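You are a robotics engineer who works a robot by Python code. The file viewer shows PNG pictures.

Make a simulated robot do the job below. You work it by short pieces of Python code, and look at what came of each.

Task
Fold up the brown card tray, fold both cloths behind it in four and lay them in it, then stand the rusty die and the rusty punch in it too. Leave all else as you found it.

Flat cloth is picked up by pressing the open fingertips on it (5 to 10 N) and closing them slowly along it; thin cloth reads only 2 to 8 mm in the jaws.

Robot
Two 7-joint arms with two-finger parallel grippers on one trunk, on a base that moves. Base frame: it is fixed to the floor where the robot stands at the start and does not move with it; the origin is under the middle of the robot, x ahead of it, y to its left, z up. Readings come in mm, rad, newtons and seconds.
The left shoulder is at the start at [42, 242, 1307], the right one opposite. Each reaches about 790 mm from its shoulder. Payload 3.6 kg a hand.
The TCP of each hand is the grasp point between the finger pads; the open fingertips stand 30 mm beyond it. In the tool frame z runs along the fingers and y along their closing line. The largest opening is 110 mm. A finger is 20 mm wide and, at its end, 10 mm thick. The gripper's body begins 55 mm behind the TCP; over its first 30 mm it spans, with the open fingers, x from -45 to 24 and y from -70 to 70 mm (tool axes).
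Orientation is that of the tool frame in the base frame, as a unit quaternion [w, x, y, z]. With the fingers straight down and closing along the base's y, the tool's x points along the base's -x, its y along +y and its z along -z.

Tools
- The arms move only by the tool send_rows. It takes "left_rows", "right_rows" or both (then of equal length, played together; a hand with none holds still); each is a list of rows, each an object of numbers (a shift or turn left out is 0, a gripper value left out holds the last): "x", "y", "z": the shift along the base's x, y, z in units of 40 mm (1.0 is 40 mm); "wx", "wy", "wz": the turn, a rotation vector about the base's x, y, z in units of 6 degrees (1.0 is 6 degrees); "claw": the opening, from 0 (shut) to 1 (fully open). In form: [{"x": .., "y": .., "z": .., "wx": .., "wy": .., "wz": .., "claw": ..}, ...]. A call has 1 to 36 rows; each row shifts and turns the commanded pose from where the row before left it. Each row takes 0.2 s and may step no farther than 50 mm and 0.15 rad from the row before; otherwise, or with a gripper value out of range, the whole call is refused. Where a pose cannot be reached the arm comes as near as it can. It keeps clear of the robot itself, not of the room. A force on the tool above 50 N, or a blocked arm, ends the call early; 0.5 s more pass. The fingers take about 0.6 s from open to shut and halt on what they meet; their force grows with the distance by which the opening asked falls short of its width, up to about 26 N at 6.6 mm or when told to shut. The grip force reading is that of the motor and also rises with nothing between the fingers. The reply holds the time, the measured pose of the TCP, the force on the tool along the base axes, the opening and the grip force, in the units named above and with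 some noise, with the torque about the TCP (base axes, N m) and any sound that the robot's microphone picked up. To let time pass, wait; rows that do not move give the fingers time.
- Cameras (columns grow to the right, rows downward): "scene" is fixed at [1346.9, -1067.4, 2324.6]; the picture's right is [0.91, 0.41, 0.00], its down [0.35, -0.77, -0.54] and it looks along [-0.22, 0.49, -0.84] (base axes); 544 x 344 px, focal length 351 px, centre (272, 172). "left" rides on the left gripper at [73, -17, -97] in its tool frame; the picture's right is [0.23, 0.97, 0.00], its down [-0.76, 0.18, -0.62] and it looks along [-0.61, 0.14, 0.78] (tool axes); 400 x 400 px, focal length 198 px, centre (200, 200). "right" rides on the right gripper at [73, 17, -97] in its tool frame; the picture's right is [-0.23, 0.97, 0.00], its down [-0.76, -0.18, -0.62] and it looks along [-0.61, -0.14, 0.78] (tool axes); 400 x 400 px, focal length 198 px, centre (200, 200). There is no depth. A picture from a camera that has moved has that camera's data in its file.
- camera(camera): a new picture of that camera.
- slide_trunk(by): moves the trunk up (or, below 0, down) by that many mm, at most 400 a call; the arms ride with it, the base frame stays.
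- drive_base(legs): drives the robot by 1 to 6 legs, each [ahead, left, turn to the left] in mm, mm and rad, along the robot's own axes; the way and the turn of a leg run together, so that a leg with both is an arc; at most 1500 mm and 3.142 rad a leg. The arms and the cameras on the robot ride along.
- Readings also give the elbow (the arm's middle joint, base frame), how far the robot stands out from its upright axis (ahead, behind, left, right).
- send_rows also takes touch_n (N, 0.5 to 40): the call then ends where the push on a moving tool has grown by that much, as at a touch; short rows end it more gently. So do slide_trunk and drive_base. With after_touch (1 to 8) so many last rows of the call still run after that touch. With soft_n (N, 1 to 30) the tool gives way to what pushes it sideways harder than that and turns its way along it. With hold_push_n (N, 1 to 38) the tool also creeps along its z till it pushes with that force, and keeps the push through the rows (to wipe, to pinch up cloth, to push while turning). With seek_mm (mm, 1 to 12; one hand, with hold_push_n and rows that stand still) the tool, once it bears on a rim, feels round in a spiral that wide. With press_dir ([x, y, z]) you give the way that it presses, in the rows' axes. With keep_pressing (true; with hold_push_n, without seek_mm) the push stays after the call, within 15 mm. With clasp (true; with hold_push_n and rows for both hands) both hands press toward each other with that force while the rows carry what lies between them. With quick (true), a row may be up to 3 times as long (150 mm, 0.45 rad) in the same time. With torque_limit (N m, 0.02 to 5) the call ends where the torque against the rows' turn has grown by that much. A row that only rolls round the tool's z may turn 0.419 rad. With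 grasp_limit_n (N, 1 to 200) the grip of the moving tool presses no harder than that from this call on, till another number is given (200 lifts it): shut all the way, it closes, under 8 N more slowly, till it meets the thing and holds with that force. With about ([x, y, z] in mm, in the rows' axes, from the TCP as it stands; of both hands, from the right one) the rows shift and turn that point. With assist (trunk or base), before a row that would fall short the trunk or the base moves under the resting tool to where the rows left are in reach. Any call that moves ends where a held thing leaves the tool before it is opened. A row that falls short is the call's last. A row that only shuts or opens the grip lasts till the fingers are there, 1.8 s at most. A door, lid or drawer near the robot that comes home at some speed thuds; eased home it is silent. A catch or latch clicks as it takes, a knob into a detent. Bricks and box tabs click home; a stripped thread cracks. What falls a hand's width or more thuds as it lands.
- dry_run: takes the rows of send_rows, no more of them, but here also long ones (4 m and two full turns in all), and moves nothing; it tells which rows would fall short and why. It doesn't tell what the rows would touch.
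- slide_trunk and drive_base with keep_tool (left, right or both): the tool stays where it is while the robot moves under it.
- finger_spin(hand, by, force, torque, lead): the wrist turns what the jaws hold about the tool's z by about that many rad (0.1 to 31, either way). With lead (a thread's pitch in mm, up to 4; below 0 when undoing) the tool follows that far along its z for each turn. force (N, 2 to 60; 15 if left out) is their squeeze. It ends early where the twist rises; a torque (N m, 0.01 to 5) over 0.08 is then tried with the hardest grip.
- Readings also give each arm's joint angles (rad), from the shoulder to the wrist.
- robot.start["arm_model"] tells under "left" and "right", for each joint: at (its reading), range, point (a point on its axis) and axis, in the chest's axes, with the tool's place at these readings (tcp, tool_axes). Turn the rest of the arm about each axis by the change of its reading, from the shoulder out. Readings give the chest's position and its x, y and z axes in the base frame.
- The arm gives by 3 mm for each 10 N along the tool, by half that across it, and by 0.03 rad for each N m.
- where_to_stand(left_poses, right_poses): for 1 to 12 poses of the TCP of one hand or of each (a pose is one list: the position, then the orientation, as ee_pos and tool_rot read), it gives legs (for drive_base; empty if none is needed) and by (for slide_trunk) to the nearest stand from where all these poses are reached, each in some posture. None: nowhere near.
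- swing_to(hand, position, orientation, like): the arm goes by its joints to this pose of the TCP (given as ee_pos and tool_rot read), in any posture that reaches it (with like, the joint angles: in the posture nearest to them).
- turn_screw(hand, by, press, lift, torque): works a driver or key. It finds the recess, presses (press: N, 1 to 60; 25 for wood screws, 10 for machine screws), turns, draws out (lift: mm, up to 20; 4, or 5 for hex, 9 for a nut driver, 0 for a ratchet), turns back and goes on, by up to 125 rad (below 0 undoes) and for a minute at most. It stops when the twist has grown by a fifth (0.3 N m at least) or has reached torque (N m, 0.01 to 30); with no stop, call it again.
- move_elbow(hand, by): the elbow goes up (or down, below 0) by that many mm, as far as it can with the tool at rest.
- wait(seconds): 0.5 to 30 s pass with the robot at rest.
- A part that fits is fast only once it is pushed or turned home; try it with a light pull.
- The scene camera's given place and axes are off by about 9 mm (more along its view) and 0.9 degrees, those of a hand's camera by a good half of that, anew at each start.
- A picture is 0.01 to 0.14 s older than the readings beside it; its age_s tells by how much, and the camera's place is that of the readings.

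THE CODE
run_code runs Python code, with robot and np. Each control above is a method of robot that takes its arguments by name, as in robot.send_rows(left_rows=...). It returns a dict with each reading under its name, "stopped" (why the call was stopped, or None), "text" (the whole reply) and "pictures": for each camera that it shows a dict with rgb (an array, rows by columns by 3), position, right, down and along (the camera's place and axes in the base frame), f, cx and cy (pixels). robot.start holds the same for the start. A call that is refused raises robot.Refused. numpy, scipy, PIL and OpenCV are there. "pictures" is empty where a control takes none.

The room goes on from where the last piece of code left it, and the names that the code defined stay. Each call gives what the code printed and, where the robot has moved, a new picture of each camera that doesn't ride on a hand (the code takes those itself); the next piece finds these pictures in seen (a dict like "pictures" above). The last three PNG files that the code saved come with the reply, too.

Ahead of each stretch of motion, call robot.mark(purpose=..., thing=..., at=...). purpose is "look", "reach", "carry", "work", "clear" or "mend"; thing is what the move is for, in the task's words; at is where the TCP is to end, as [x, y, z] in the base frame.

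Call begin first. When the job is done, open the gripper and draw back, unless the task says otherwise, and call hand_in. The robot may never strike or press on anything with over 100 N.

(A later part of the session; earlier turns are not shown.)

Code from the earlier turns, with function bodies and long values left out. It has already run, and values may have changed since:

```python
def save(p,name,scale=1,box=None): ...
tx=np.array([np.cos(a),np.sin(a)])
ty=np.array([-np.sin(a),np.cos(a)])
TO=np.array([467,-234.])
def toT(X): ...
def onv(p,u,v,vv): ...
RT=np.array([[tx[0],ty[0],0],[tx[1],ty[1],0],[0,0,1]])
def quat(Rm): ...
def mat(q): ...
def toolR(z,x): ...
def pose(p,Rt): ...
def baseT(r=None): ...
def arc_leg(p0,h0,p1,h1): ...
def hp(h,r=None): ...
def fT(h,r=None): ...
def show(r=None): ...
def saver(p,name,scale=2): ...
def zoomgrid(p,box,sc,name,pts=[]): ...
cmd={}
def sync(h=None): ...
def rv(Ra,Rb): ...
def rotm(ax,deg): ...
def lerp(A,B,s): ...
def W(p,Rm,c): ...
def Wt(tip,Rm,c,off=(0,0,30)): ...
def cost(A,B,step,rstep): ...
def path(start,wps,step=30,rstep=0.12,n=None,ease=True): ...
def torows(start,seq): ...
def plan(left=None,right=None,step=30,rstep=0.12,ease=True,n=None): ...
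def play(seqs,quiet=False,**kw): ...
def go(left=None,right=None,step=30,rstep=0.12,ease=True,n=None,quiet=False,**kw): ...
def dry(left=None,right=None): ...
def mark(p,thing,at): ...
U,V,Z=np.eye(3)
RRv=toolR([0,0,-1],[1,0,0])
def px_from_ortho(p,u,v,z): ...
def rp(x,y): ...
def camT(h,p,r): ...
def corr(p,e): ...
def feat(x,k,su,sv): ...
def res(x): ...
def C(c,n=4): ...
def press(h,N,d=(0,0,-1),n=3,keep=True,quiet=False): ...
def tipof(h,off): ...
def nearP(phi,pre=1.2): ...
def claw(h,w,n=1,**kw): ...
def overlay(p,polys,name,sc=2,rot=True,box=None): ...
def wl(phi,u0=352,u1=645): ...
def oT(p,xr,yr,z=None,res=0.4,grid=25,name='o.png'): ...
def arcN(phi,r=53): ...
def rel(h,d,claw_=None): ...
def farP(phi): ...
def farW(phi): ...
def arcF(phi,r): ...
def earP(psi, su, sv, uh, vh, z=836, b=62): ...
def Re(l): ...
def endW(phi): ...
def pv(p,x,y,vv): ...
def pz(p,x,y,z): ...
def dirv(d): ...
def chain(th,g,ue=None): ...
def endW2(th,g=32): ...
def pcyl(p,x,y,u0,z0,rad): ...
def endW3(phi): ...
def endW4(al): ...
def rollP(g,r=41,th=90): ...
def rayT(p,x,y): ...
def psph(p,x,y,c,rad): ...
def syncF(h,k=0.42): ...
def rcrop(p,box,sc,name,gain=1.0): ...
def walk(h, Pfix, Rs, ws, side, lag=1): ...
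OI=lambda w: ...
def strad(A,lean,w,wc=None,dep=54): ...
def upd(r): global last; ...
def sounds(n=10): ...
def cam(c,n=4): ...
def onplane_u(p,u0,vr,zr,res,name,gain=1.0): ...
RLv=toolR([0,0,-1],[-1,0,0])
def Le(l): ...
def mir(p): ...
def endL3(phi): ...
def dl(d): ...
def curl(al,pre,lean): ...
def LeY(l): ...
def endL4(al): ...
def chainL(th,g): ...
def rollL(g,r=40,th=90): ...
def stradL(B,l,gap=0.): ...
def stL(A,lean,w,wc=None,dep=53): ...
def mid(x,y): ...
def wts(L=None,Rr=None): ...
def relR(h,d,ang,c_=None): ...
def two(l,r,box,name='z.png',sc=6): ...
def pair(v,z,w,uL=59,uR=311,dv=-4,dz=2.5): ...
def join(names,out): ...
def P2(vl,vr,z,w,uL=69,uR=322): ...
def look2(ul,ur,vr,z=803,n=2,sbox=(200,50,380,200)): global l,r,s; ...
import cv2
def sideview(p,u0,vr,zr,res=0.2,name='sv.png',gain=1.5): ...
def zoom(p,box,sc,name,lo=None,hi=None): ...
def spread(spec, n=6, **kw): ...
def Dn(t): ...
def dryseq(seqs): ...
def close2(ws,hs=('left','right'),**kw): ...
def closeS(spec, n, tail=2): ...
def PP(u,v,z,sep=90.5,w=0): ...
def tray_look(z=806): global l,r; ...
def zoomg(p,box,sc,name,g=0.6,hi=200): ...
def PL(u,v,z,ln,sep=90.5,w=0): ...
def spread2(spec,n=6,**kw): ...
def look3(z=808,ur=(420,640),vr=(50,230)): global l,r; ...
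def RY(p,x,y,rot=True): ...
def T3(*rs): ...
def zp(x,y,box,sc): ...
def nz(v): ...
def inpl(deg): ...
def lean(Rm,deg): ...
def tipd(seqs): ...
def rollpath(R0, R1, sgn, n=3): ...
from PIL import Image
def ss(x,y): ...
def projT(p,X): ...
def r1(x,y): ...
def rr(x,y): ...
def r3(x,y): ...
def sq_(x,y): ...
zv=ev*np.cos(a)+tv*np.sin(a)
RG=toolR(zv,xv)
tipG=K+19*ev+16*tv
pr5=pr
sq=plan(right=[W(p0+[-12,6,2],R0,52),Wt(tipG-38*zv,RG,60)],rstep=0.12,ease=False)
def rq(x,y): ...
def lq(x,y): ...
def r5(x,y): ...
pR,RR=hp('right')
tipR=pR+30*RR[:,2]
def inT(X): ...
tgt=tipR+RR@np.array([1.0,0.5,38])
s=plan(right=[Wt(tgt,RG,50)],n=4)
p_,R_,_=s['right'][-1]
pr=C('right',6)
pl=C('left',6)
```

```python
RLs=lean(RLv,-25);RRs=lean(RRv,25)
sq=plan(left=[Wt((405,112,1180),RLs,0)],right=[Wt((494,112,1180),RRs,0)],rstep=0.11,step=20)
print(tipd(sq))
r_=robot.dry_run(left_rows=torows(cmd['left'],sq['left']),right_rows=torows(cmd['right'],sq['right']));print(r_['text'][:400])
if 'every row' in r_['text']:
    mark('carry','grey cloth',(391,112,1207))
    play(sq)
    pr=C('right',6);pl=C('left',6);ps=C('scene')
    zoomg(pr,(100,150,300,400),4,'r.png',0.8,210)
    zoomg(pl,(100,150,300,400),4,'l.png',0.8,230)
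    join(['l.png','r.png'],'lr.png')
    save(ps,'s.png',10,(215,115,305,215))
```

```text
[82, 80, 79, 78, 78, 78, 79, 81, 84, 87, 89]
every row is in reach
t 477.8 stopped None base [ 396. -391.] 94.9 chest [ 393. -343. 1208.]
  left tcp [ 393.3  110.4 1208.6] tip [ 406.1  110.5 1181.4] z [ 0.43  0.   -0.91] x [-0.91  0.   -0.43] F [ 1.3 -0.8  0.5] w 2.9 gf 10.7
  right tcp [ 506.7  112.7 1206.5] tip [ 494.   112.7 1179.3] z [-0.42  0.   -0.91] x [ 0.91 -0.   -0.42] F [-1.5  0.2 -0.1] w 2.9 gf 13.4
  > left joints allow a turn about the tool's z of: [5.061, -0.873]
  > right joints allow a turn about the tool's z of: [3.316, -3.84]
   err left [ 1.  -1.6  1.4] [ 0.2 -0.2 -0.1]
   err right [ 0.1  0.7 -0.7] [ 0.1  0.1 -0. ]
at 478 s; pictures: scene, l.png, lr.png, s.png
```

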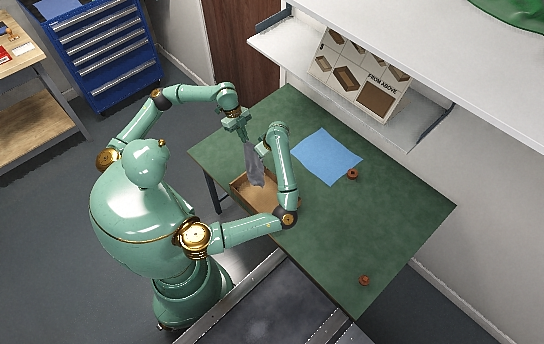

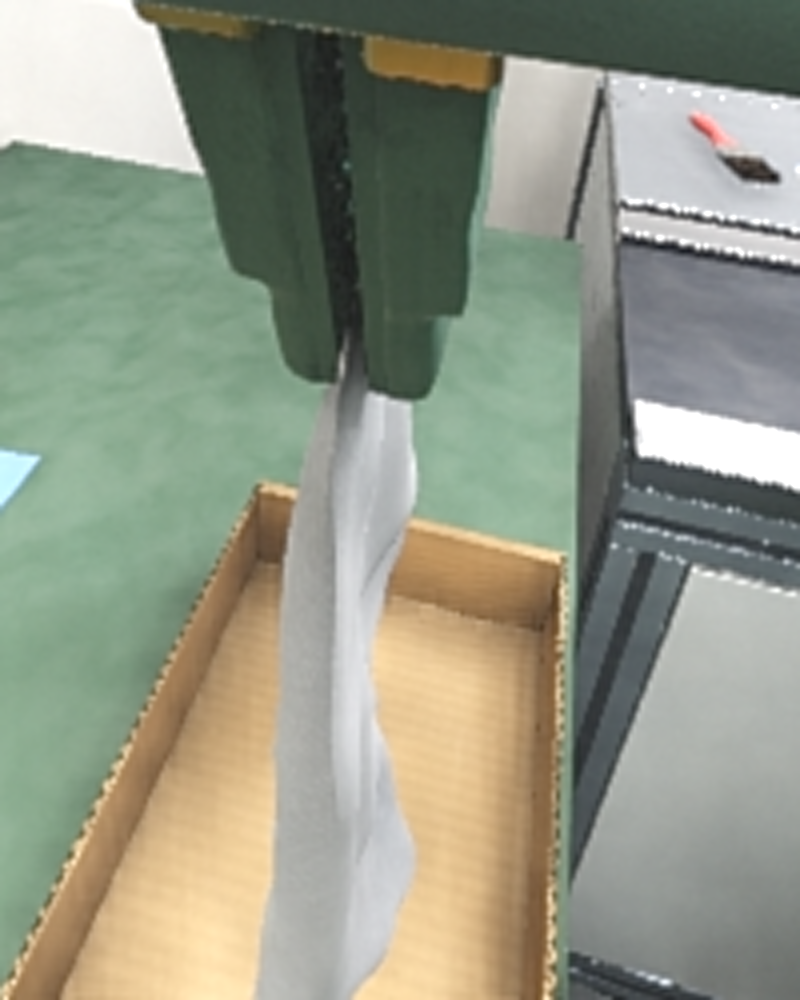

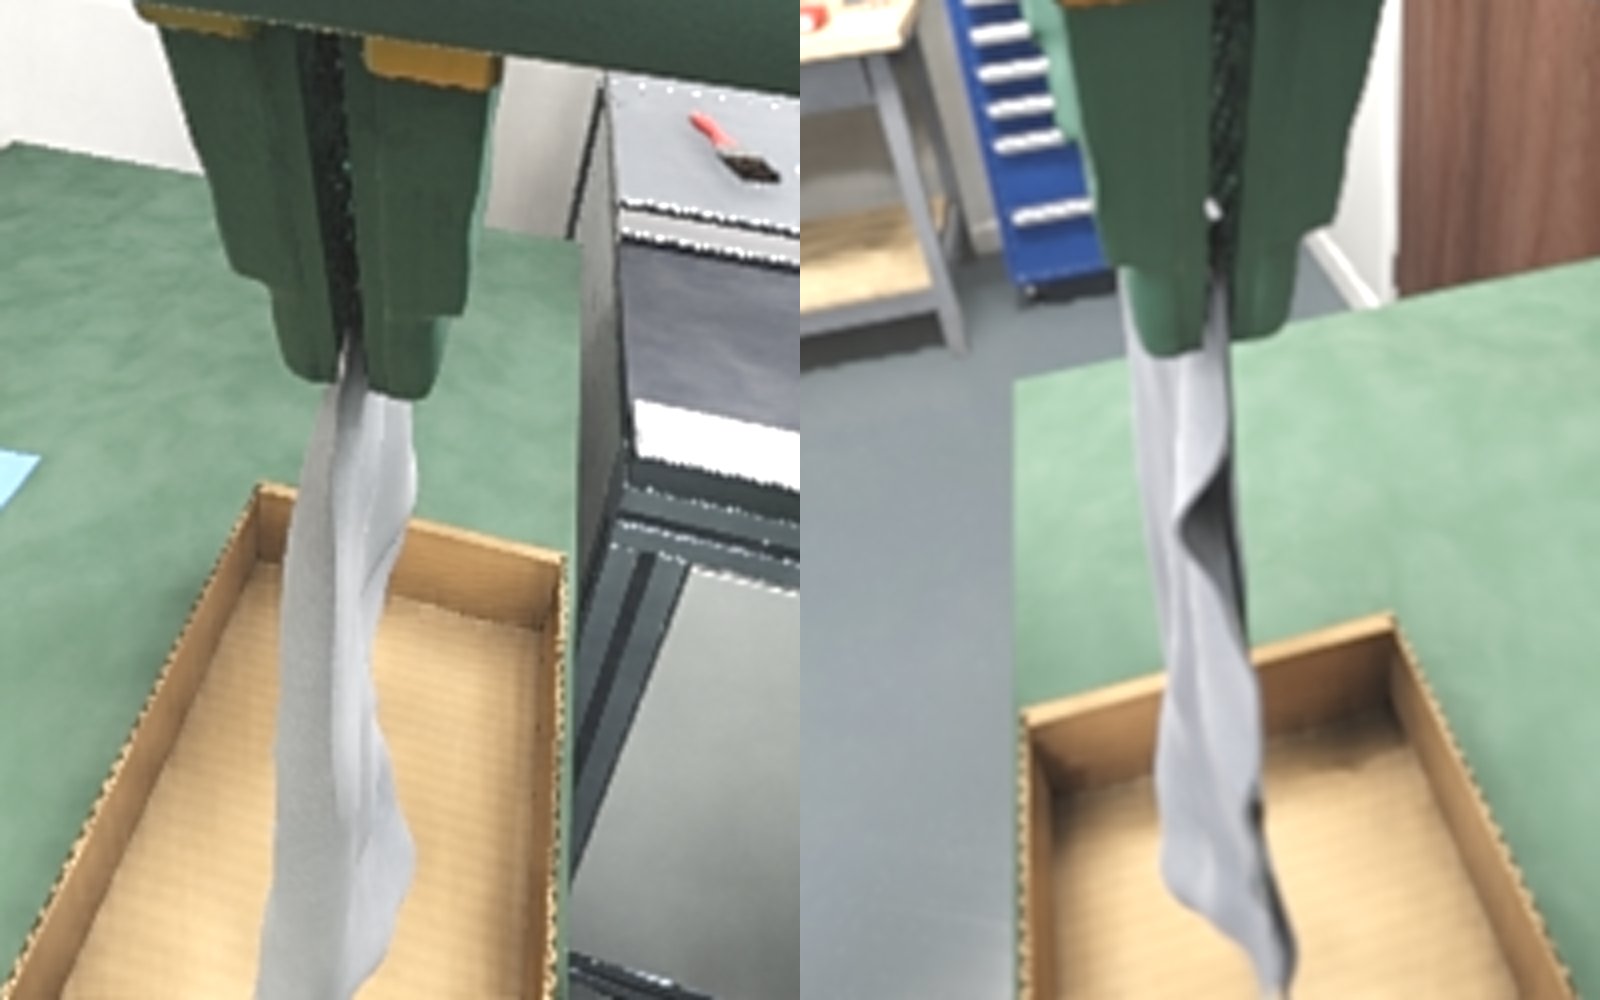

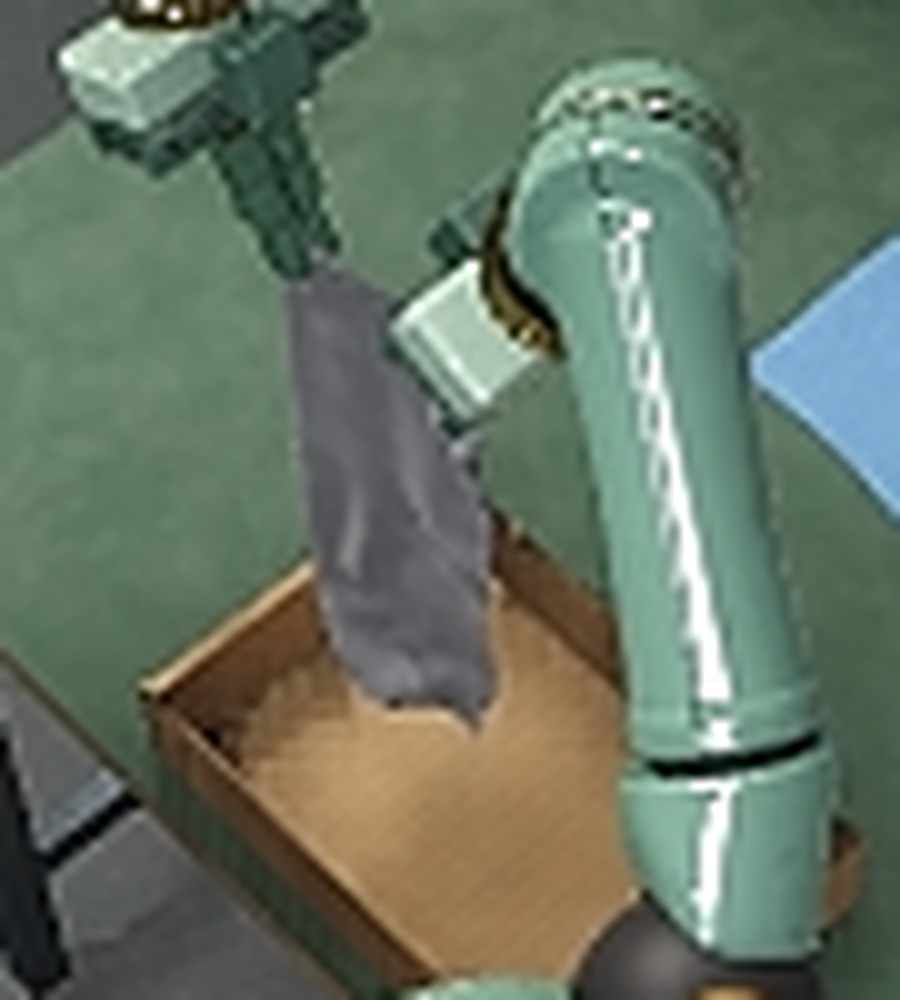

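```python
def faceview(p,v0,ur,zr,res=0.4,name='fv.png',lo=30,hi=170):
    us=np.arange(ur[0],ur[1],res);zs=np.arange(zr[1],zr[0],-res)
    UU,ZZ=np.meshgrid(us,zs)
    X=np.stack([TO[0]+UU*tx[0]+v0*ty[0],TO[1]+UU*tx[1]+v0*ty[1],ZZ],-1)-np.array(p['position'])
    d=X@np.array(p['along']);mx=(p['cx']+p['f']*(X@np.array(p['right']))/d-0.5).astype(np.float32);my=(p['cy']+p['f']*(X@np.array(p['down']))/d-0.5).astype(np.float32)
    im=np.clip((cv2.remap(np.asarray(p['rgb']).astype(np.float32),mx,my,cv2.INTER_CUBIC)-lo)/(hi-lo)*255,0,255).astype(np.uint8).copy()
    for u in range(int(np.ceil(ur[0]/20)*20),int(ur[1]),20):
        x=int((u-ur[0])/res);cv2.line(im,(x,0),(x,8),(255,255,0),1);cv2.putText(im,str(u),(x-12,20),0,0.4,(255,255,0),1)
    for z in range(int(np.ceil(zr[0]/20)*20),int(zr[1]),20):
        y=int((zr[1]-z)/res);cv2.line(im,(0,y),(8,y),(255,255,0),1);cv2.putText(im,str(z),(10,y+4),0,0.4,(255,255,0),1)
    Image.fromarray(im).save(name)
ps=C('scene',8)
faceview(ps,112,(340,560),(850,1230))
zoomg(pr,(170,250,260,400),7,'r.png',0.9,230)
zoomg(pl,(150,250,240,400),7,'l.png',1.2,230)
join(['l.png','r.png'],'lr.png')
```

```text
at 478 s; pictures: r.png, l.png, lr.png
```

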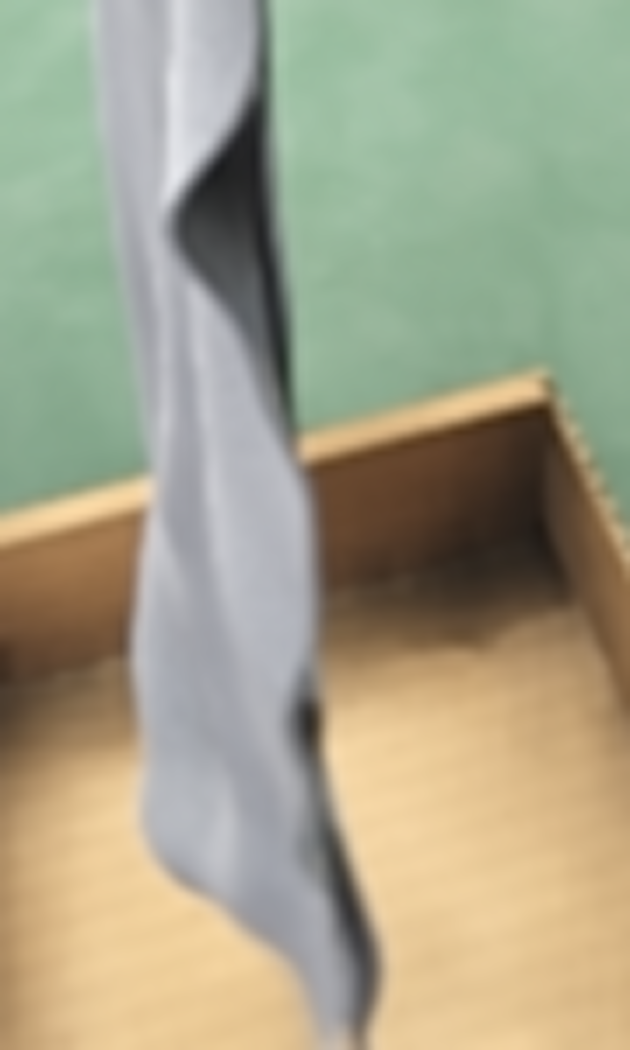

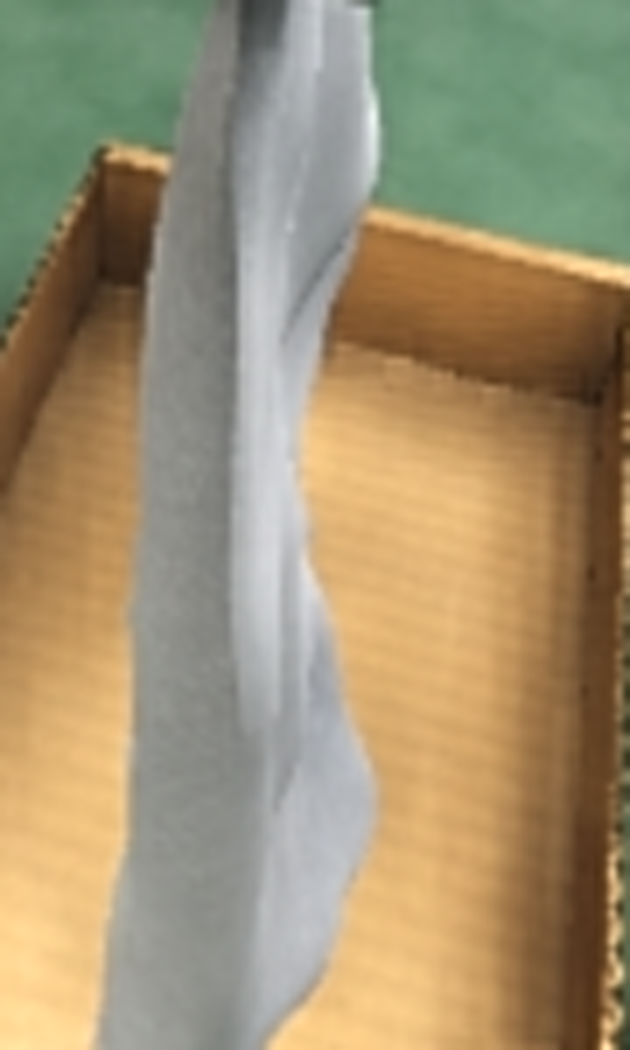

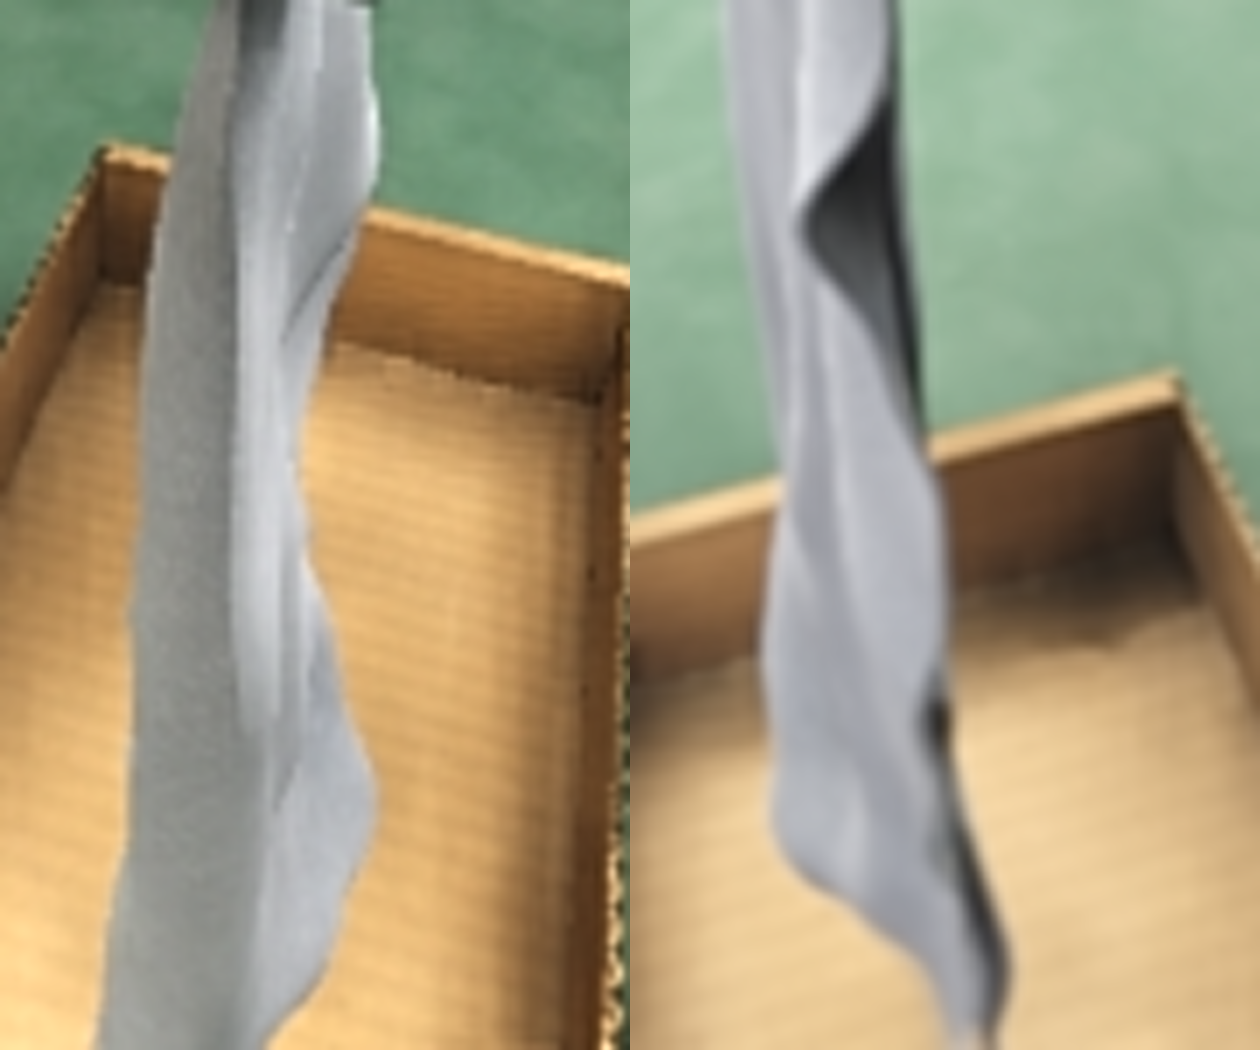

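```python
faceview(ps,112,(340,560),(850,1230))
```

```text
at 478 s; pictures: fv.png
```

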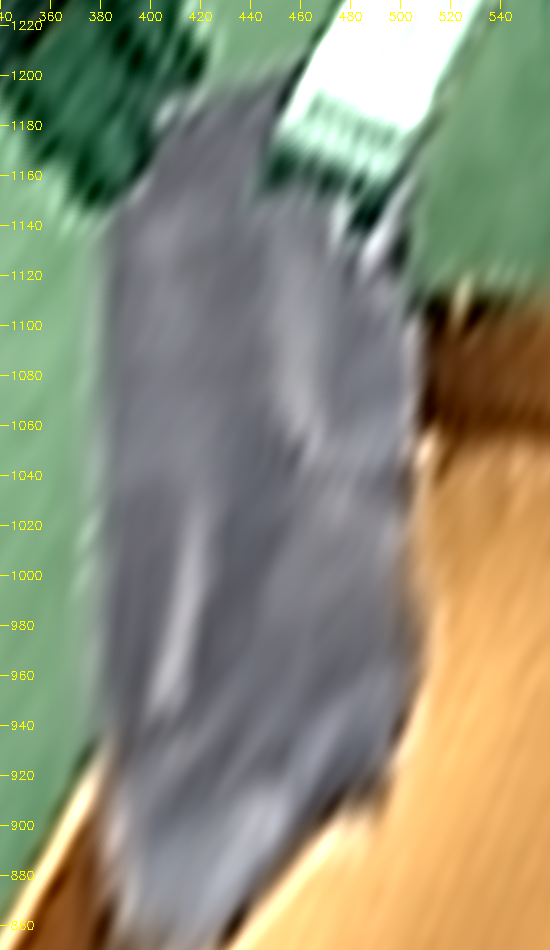

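```python
print('open corner',T3(RY(pr,218.6,399.3),RY(ps,262.8,188.3,rot=False)))
print('bulge',T3(RY(pl,203.6,362.9),RY(pr,190.7,368.6)))
print('upper bulge',T3(RY(pl,150+378/7,250+140/7),RY(pr,170+170/7,250+225/7)))
# tray corners (rim, inner)
for nm,p,q in [('R far-left rim',pr,(170+545/7,250+385/7)),('R near-left rim',pr,(100+232/4,150+722/4)),('L far-right rim',pl,(150+108/7,250+160/7)),('L near-right rim',pl,(100+560/4,150+562/4))]:
    print(nm,pz(p,q[0],q[1],868))
for v_ in (80,112,140):
    print(v_,[ (400-projT(pl,(u_,v_,z_))).round(0).tolist() for u_,z_ in ((385,1000),(385,930),(385,900))])
print('tube left px', (150+135/7,250+700/7),(150+100/7,250+1040/7),(150+255/7,250+1040/7))
```

```text
open corner (array([495.4, 110.4, 910.2]), array([0.6, 0.6]))
bulge (array([456.8,  84.2, 918.7]), array([3.4, 3.4]))
upper bulge (array([ 463.1,  104.8, 1094.8]), array([0.5, 0.5]))
R far-left rim [-1403.   -254.2   868. ]
R near-left rim [-1142.4  -578.2   868. ]
L far-right rim [1988.9 1551.   868. ]
L near-right rim [1851.5 1080.5  868. ]
80 [[205.0, 406.0], [199.0, 432.0], [197.0, 442.0]]
112 [[174.0, 396.0], [172.0, 423.0], [172.0, 433.0]]
140 [[148.0, 387.0], [150.0, 415.0], [150.0, 425.0]]
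tube left px (169.28571428571428, 350.0) (164.28571428571428, 398.57142857142856) (186.42857142857144, 398.57142857142856)
at 478 s; pictures: none, as the robot has not moved
```

```python
def pZ(p,x,y,z): return pz(p,2*x,2*y,z)
for nm,p,q in [('R far-left rim',pr,(170+545/7,250+400/7)),('R near-left rim',pr,(100+232/4,150+724/4)),('L far-right rim',pl,(150+108/7,250+168/7)),('L near-right rim',pl,(100+558/4,150+566/4))]:
    print(nm,pZ(p,q[0],q[1],868))
def both(v,z,tilt=0,ul=406,sep=86,w=0,ln=25):
    T=rotm(U,tilt)
    return Wt((ul,v,z),T@lean(RLv,-ln),w),Wt((ul+sep,v,z),T@lean(RRv,ln),w)
print((rotm(U,10)@lean(RLv,-25))[:,2])
pts=[(190,1110,10),(200,1078,10),(170,1062,8),(40,935,0),(100,875,-3),(168,815,-5)]
L=[both(*p)[0] for p in pts];Rr=[both(*p)[1] for p in pts]
sq=plan(left=L,right=Rr,step=25)
print(len(sq['left']));dryseq(sq)
```

```text
R far-left rim [361.6 211.4 868. ]
R near-left rim [359.9  26.9 868. ]
L far-right rim [642.6 216.8 868. ]
L near-right rim [641.7  30.8 868. ]
[ 0.42261826  0.1573787  -0.89253894]
23
23 every row is in reach
at 478 s; pictures: scene
```

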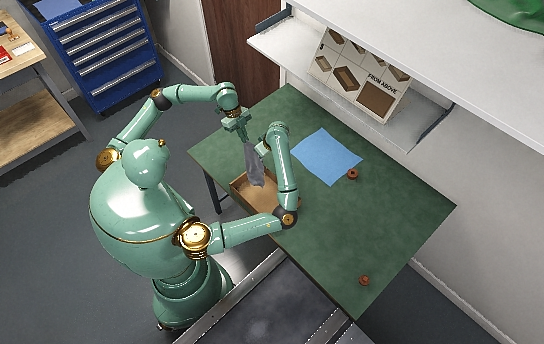

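```python
def goB(pts,step=20,**kw):
    L=[both(*p)[0] for p in pts];Rr=[both(*p)[1] for p in pts]
    return go(left=L,right=Rr,step=step,**kw)
mark('carry','grey cloth',(393,120,1045))
goB([(185,1135,8),(204,1094,10),(188,1076,9),(160,1056,8),(122,1016,5)],step=18)
pr=C('right',5);pl=C('left',5);ps=C('scene')
zoomg(pr,(130,200,330,400),4,'r.png',0.8,210)
zoomg(pl,(70,200,270,400),4,'l.png',0.8,230)
join(['l.png','r.png'],'lr.png')
save(ps,'s.png',10,(215,135,305,225))
```

```text
t 481.8 stopped None base [ 396. -391.] 94.9 chest [ 393. -343. 1208.]
  left tcp [ 393.7  117.9 1043.7] tip [ 406.4  120.3 1016.6] z [ 0.42  0.08 -0.9 ] x [-0.91  0.04 -0.42] F [0.1 0.  0.5] w 2.9 gf 11.1
  right tcp [ 504.8  119.9 1043.2] tip [ 492.1  122.2 1016.1] z [-0.42  0.08 -0.9 ] x [ 0.91  0.04 -0.42] F [-0.6  0.4 -0.4] w 2.9 gf 13.4
  > left joints allow a turn about the tool's z of: [5.236, -0.698]
  > right joints allow a turn about the tool's z of: [2.967, -3.491]
   err left [ 0.4 -1.7  0.6] [ 0.1 -0.  -0.1]
   err right [0.2 0.3 0.1] [0.1 0.  0.3]
at 482 s; pictures: scene, l.png, lr.png, s.png
```

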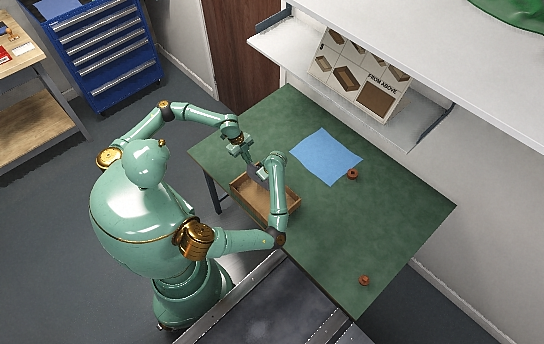

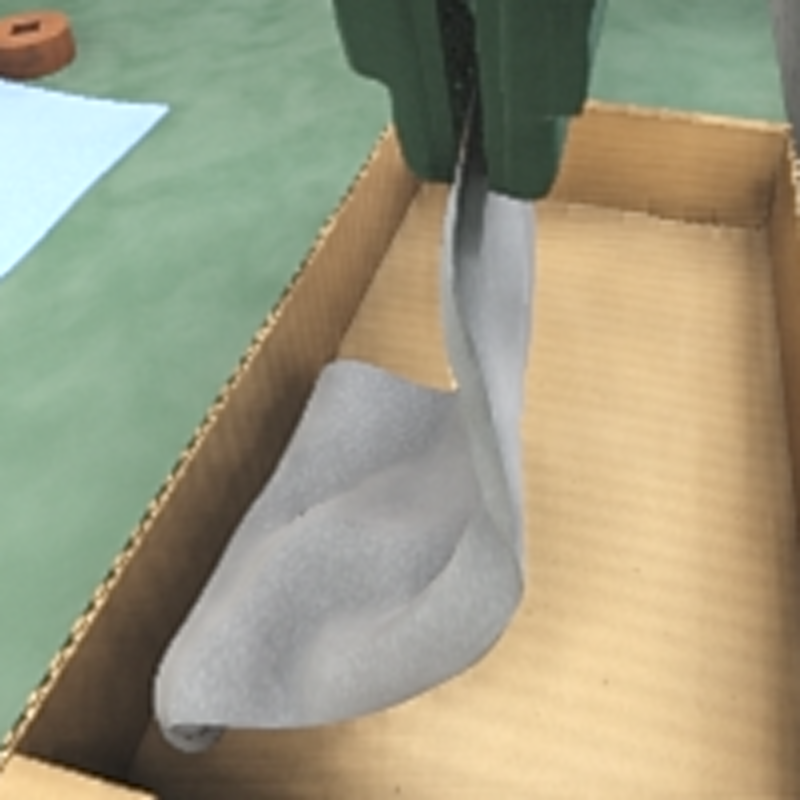

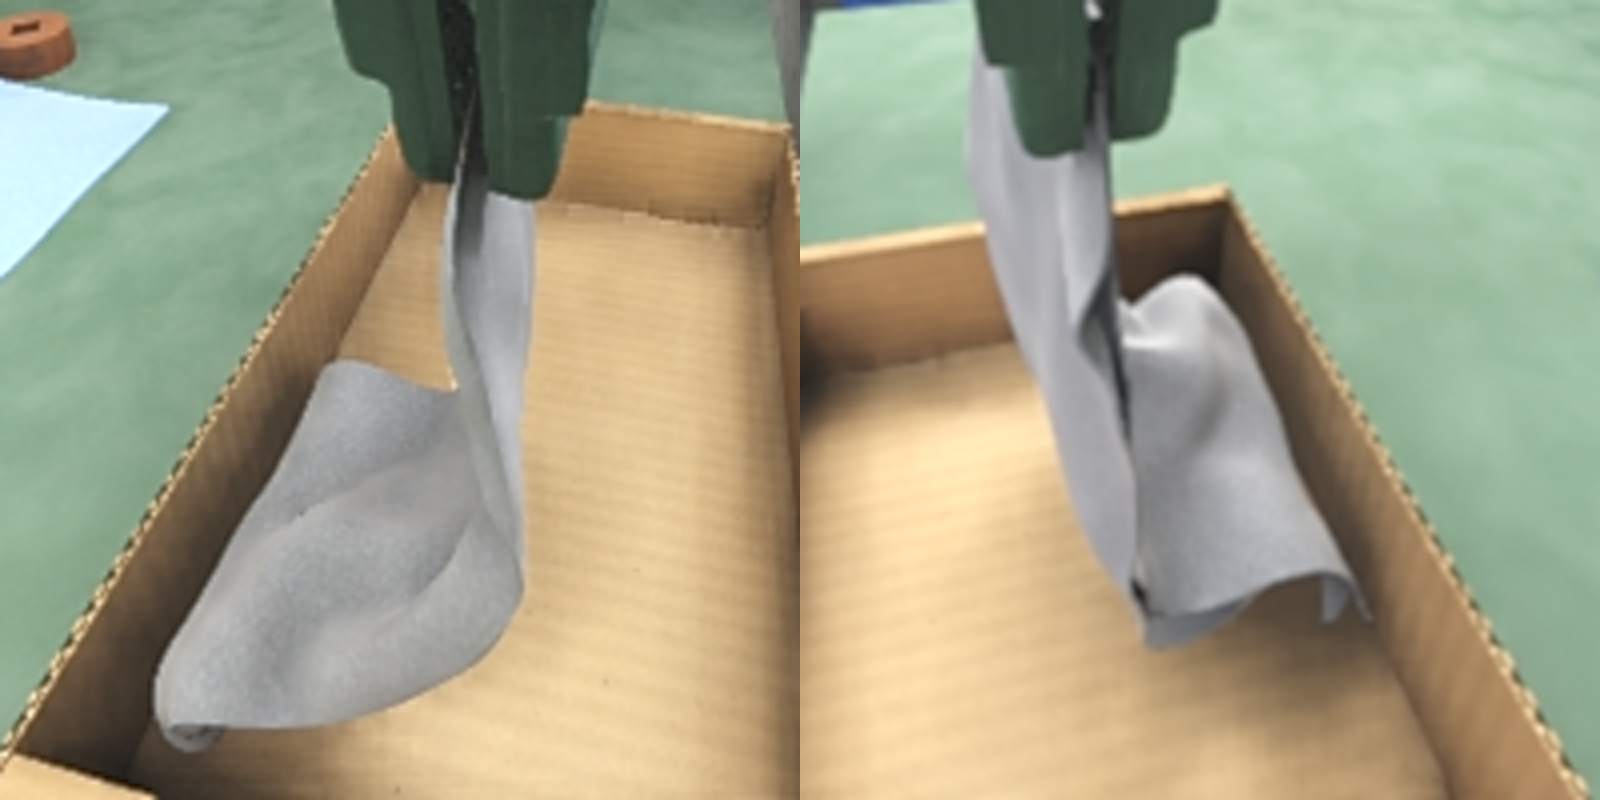

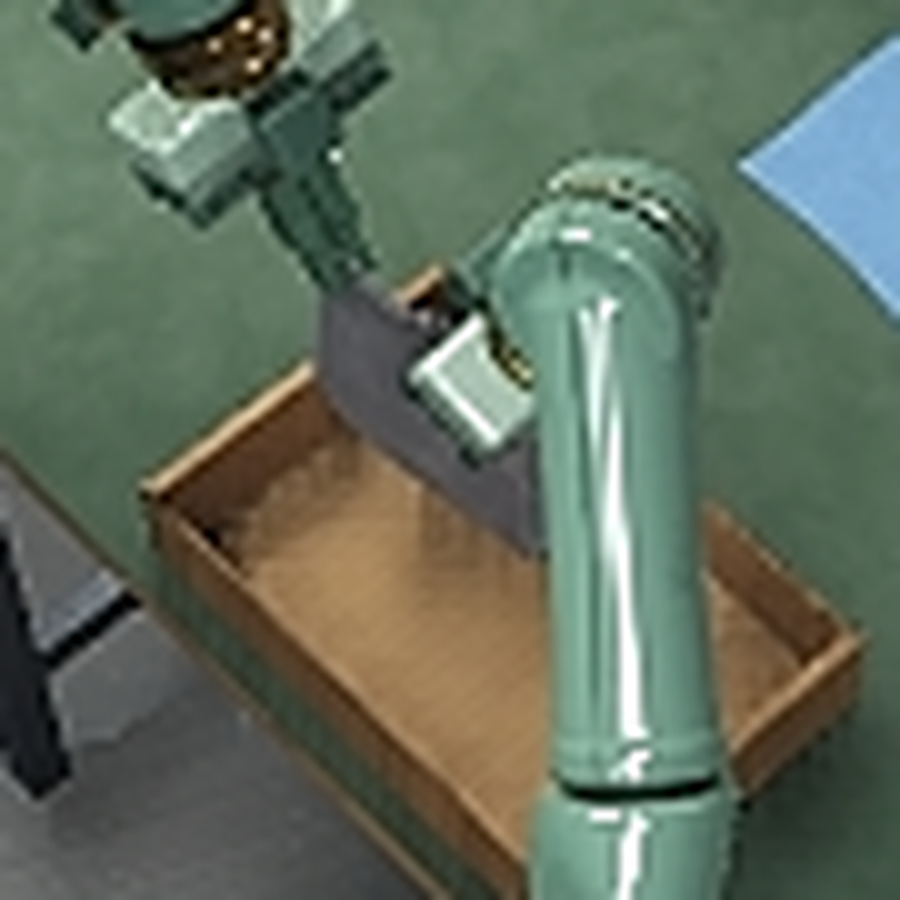

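```python
def lk():
    global pr,pl,ps
    pr=C('right',5);pl=C('left',5);ps=C('scene',2)
    zoomg(pr,(130,180,350,400),4,'r.png',0.8,210)
    zoomg(pl,(50,180,270,400),4,'l.png',0.8,230)
    join(['l.png','r.png'],'lr.png')
    import os;os.remove('l.png');os.remove('r.png')
goB([(62,1000,0)],step=15)
lk()
```

```text
t 483.6 stopped None base [ 396. -391.] 94.9 chest [ 393. -343. 1208.]
  left tcp [ 393.6   60.5 1028.4] tip [ 406.4   60.5 1001.3] z [ 0.43  0.   -0.9 ] x [-0.9   0.   -0.43] F [ 0.4 -0.6 -0.3] w 2.9 gf 10.6
  right tcp [ 505.1   62.2 1027.1] tip [492.3  62.3 999.9] z [-0.42  0.   -0.91] x [ 0.91 -0.   -0.42] F [-0.3  0.3  0.1] w 2.9 gf 13.0
  > left joints allow a turn about the tool's z of: [5.411, -1.047]
  > right joints allow a turn about the tool's z of: [2.967, -3.665]
   err left [ 0.3 -1.5  1.2] [ 0.2 -0.2  0. ]
   err right [ 0.4  0.2 -0.1] [ 0.1  0.1 -0.2]
at 484 s; pictures: scene, lr.png
```

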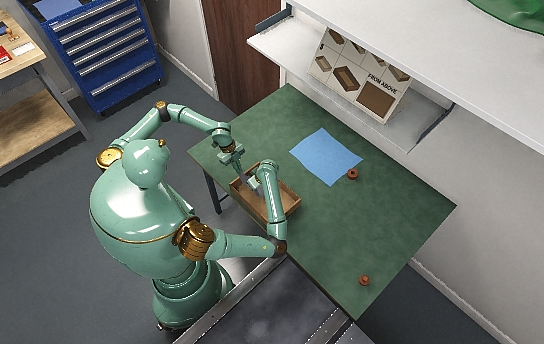

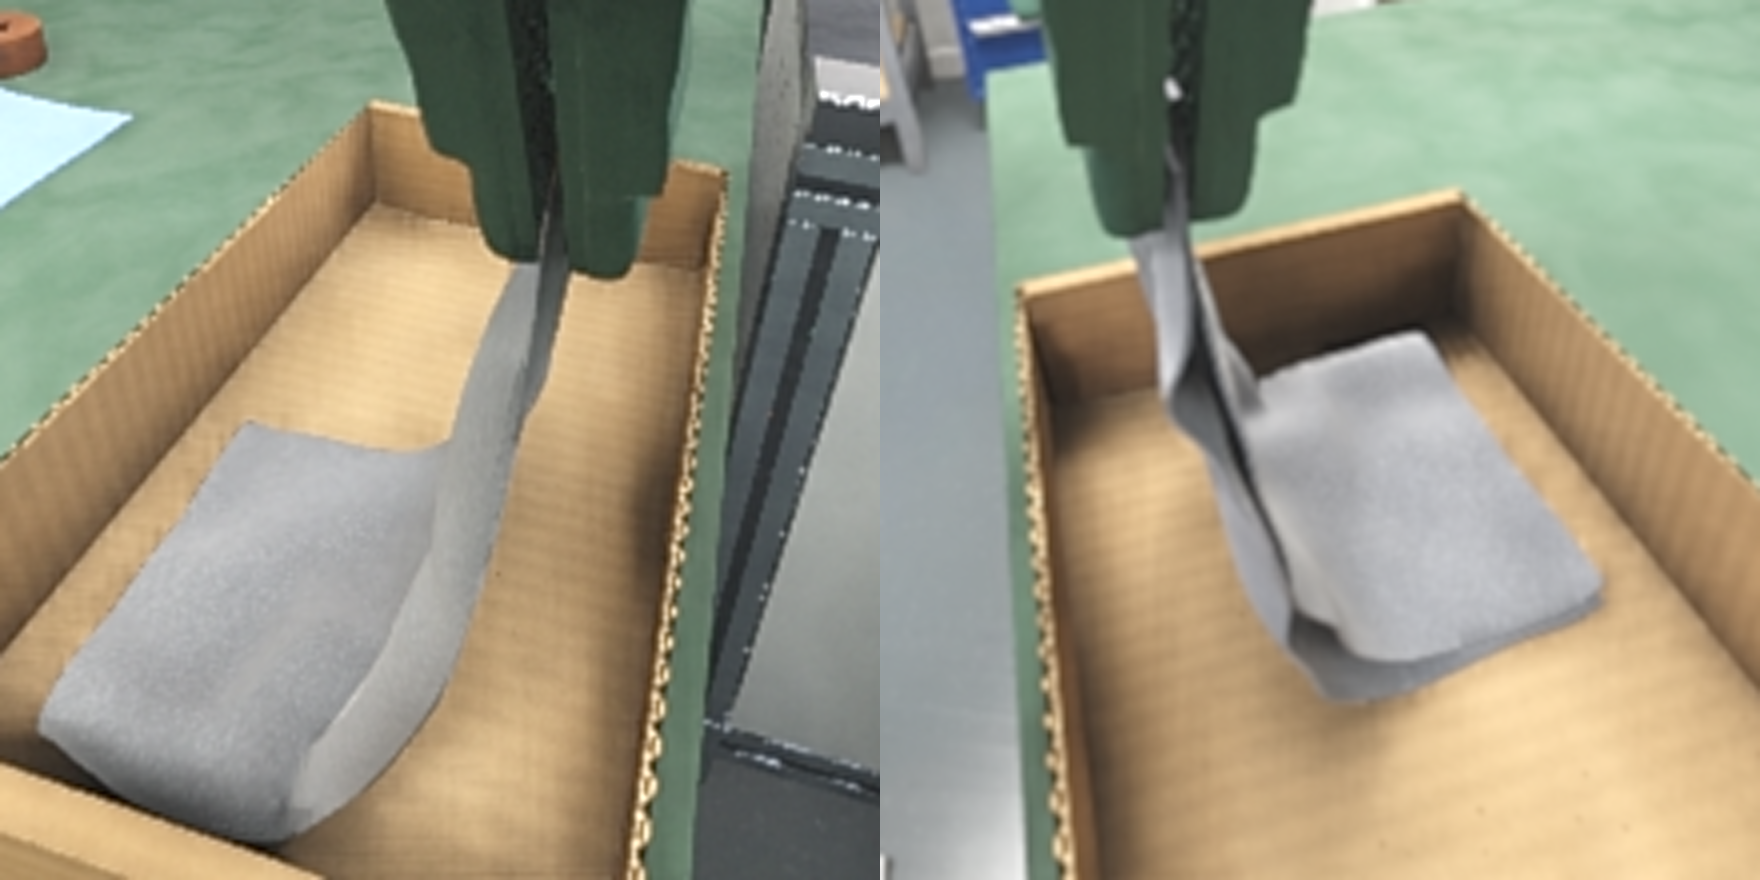

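```python
print('open',T3(RY(pr,310.5,327),RY(pl,111.75,285.5)),pZ(pr,310.5,327,809),pZ(pl,111.75,285.5,809))
print('tube',T3(RY(pr,265,263.75),RY(pl,60.5,358.75)),pZ(pr,265,263.75,815),pZ(pl,60.5,358.75,815))
print('lower layer open edge',pZ(pr,130+(1335-880)/4,180+700/4,806),pZ(pr,130+(1600-880)/4,180+605/4,806))
```

```text
open (array([484.1, 190.1, 818.3]), array([4.6, 4.6])) [481.1 189.9 809. ] [492.1 200.9 809. ]
tube (array([382.8, 182.7, 827.8]), array([3.6, 3.6])) [373.3 185.5 815. ] [387.4 194.1 815. ]
lower layer open edge [487.1  97.2 806. ] [484.1 187.4 806. ]
at 484 s; pictures: none, as the robot has not moved
```

```python
mark('work','grey cloth',(393,152,870))
goB([(42,968,0),(42,943,0),(80,912,-2),(122,874,-4),(150,840,-5)],step=18)
lk()
```

```text
t 487.3 stopped None base [ 396. -391.] 94.9 chest [ 393. -343. 1208.]
  left tcp [393.7 150.9 867.8] tip [406.4 148.7 840.7] z [ 0.42 -0.07 -0.9 ] x [-0.91 -0.03 -0.42] F [ 0.  -0.9  0.2] w 2.9 gf 11.1
  right tcp [504.6 152.3 867.1] tip [491.9 149.9 840. ] z [-0.42 -0.08 -0.9 ] x [ 0.91 -0.03 -0.42] F [-0.   0.3  0.2] w 2.9 gf 13.4
  > left joints allow a turn about the tool's z of: [4.887, -1.047]
  > right joints allow a turn about the tool's z of: [3.316, -2.618]
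   err left [ 0.4 -1.4  0.7] [ 0.4 -0.1 -0.2]
   err right [-0.1 -0.1  0. ] [ 0.1 -0.   0.2]
at 487 s; pictures: scene, lr.png
```

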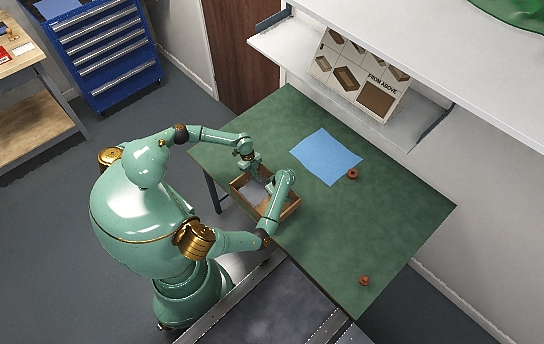

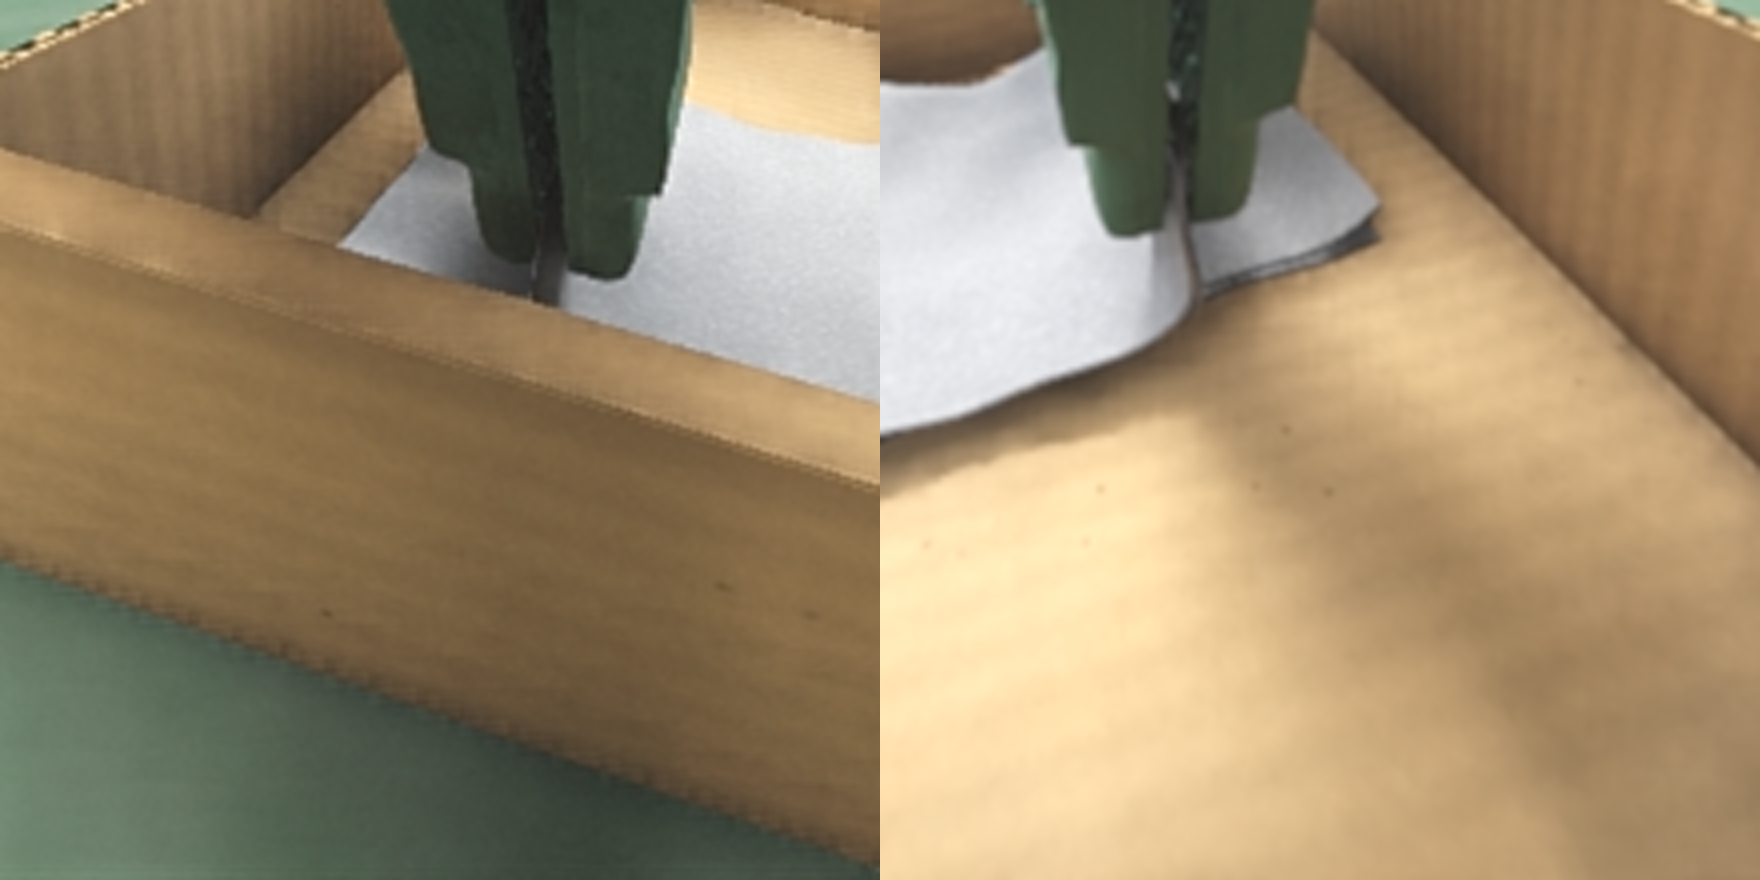

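```python
zoomg(pr,(0,100,320,400),3.2,'r.png',0.9,230)
zoomg(pl,(100,100,400,400),3.2,'l.png',0.9,230)
save(ps,'s.png',10,(220,150,300,225))
print('lower corner',pZ(pr,130+(1380-880)/4,180+240/4,806),'upper',pZ(pr,130+(1380-880)/4,180+205/4,813))
# the held half's open edge, taken in the plane u=503
for x,y in [(1178,165),(1185,235),(1198,295),(1170,330),(1120,360),(1000,400),(885,435)]:
    o,d=RY(pr,130+(x-880)/4,180+y/4);o=toT(o);d=RT.T@d
    print((x,y),[(o+d*(u-o[0])/d[0]).round(0).tolist() for u in (497,503,509)])
```

```text
lower corner [480.6 193.  806. ] upper [478.1 194.5 813. ]
(1178, 165) [[497.0, 152.0, 849.0], [503.0, 152.0, 853.0], [509.0, 151.0, 857.0]]
(1185, 235) [[497.0, 151.0, 835.0], [503.0, 151.0, 840.0], [509.0, 150.0, 845.0]]
(1198, 295) [[497.0, 151.0, 821.0], [503.0, 151.0, 827.0], [509.0, 150.0, 833.0]]
(1170, 330) [[497.0, 145.0, 815.0], [503.0, 145.0, 821.0], [509.0, 145.0, 827.0]]
(1120, 360) [[497.0, 135.0, 812.0], [503.0, 135.0, 818.0], [509.0, 136.0, 824.0]]
(1000, 400) [[497.0, 113.0, 811.0], [503.0, 114.0, 817.0], [509.0, 116.0, 823.0]]
(885, 435) [[497.0, 92.0, 810.0], [503.0, 95.0, 817.0], [509.0, 98.0, 823.0]]
at 487 s; pictures: r.png, l.png, s.png
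```

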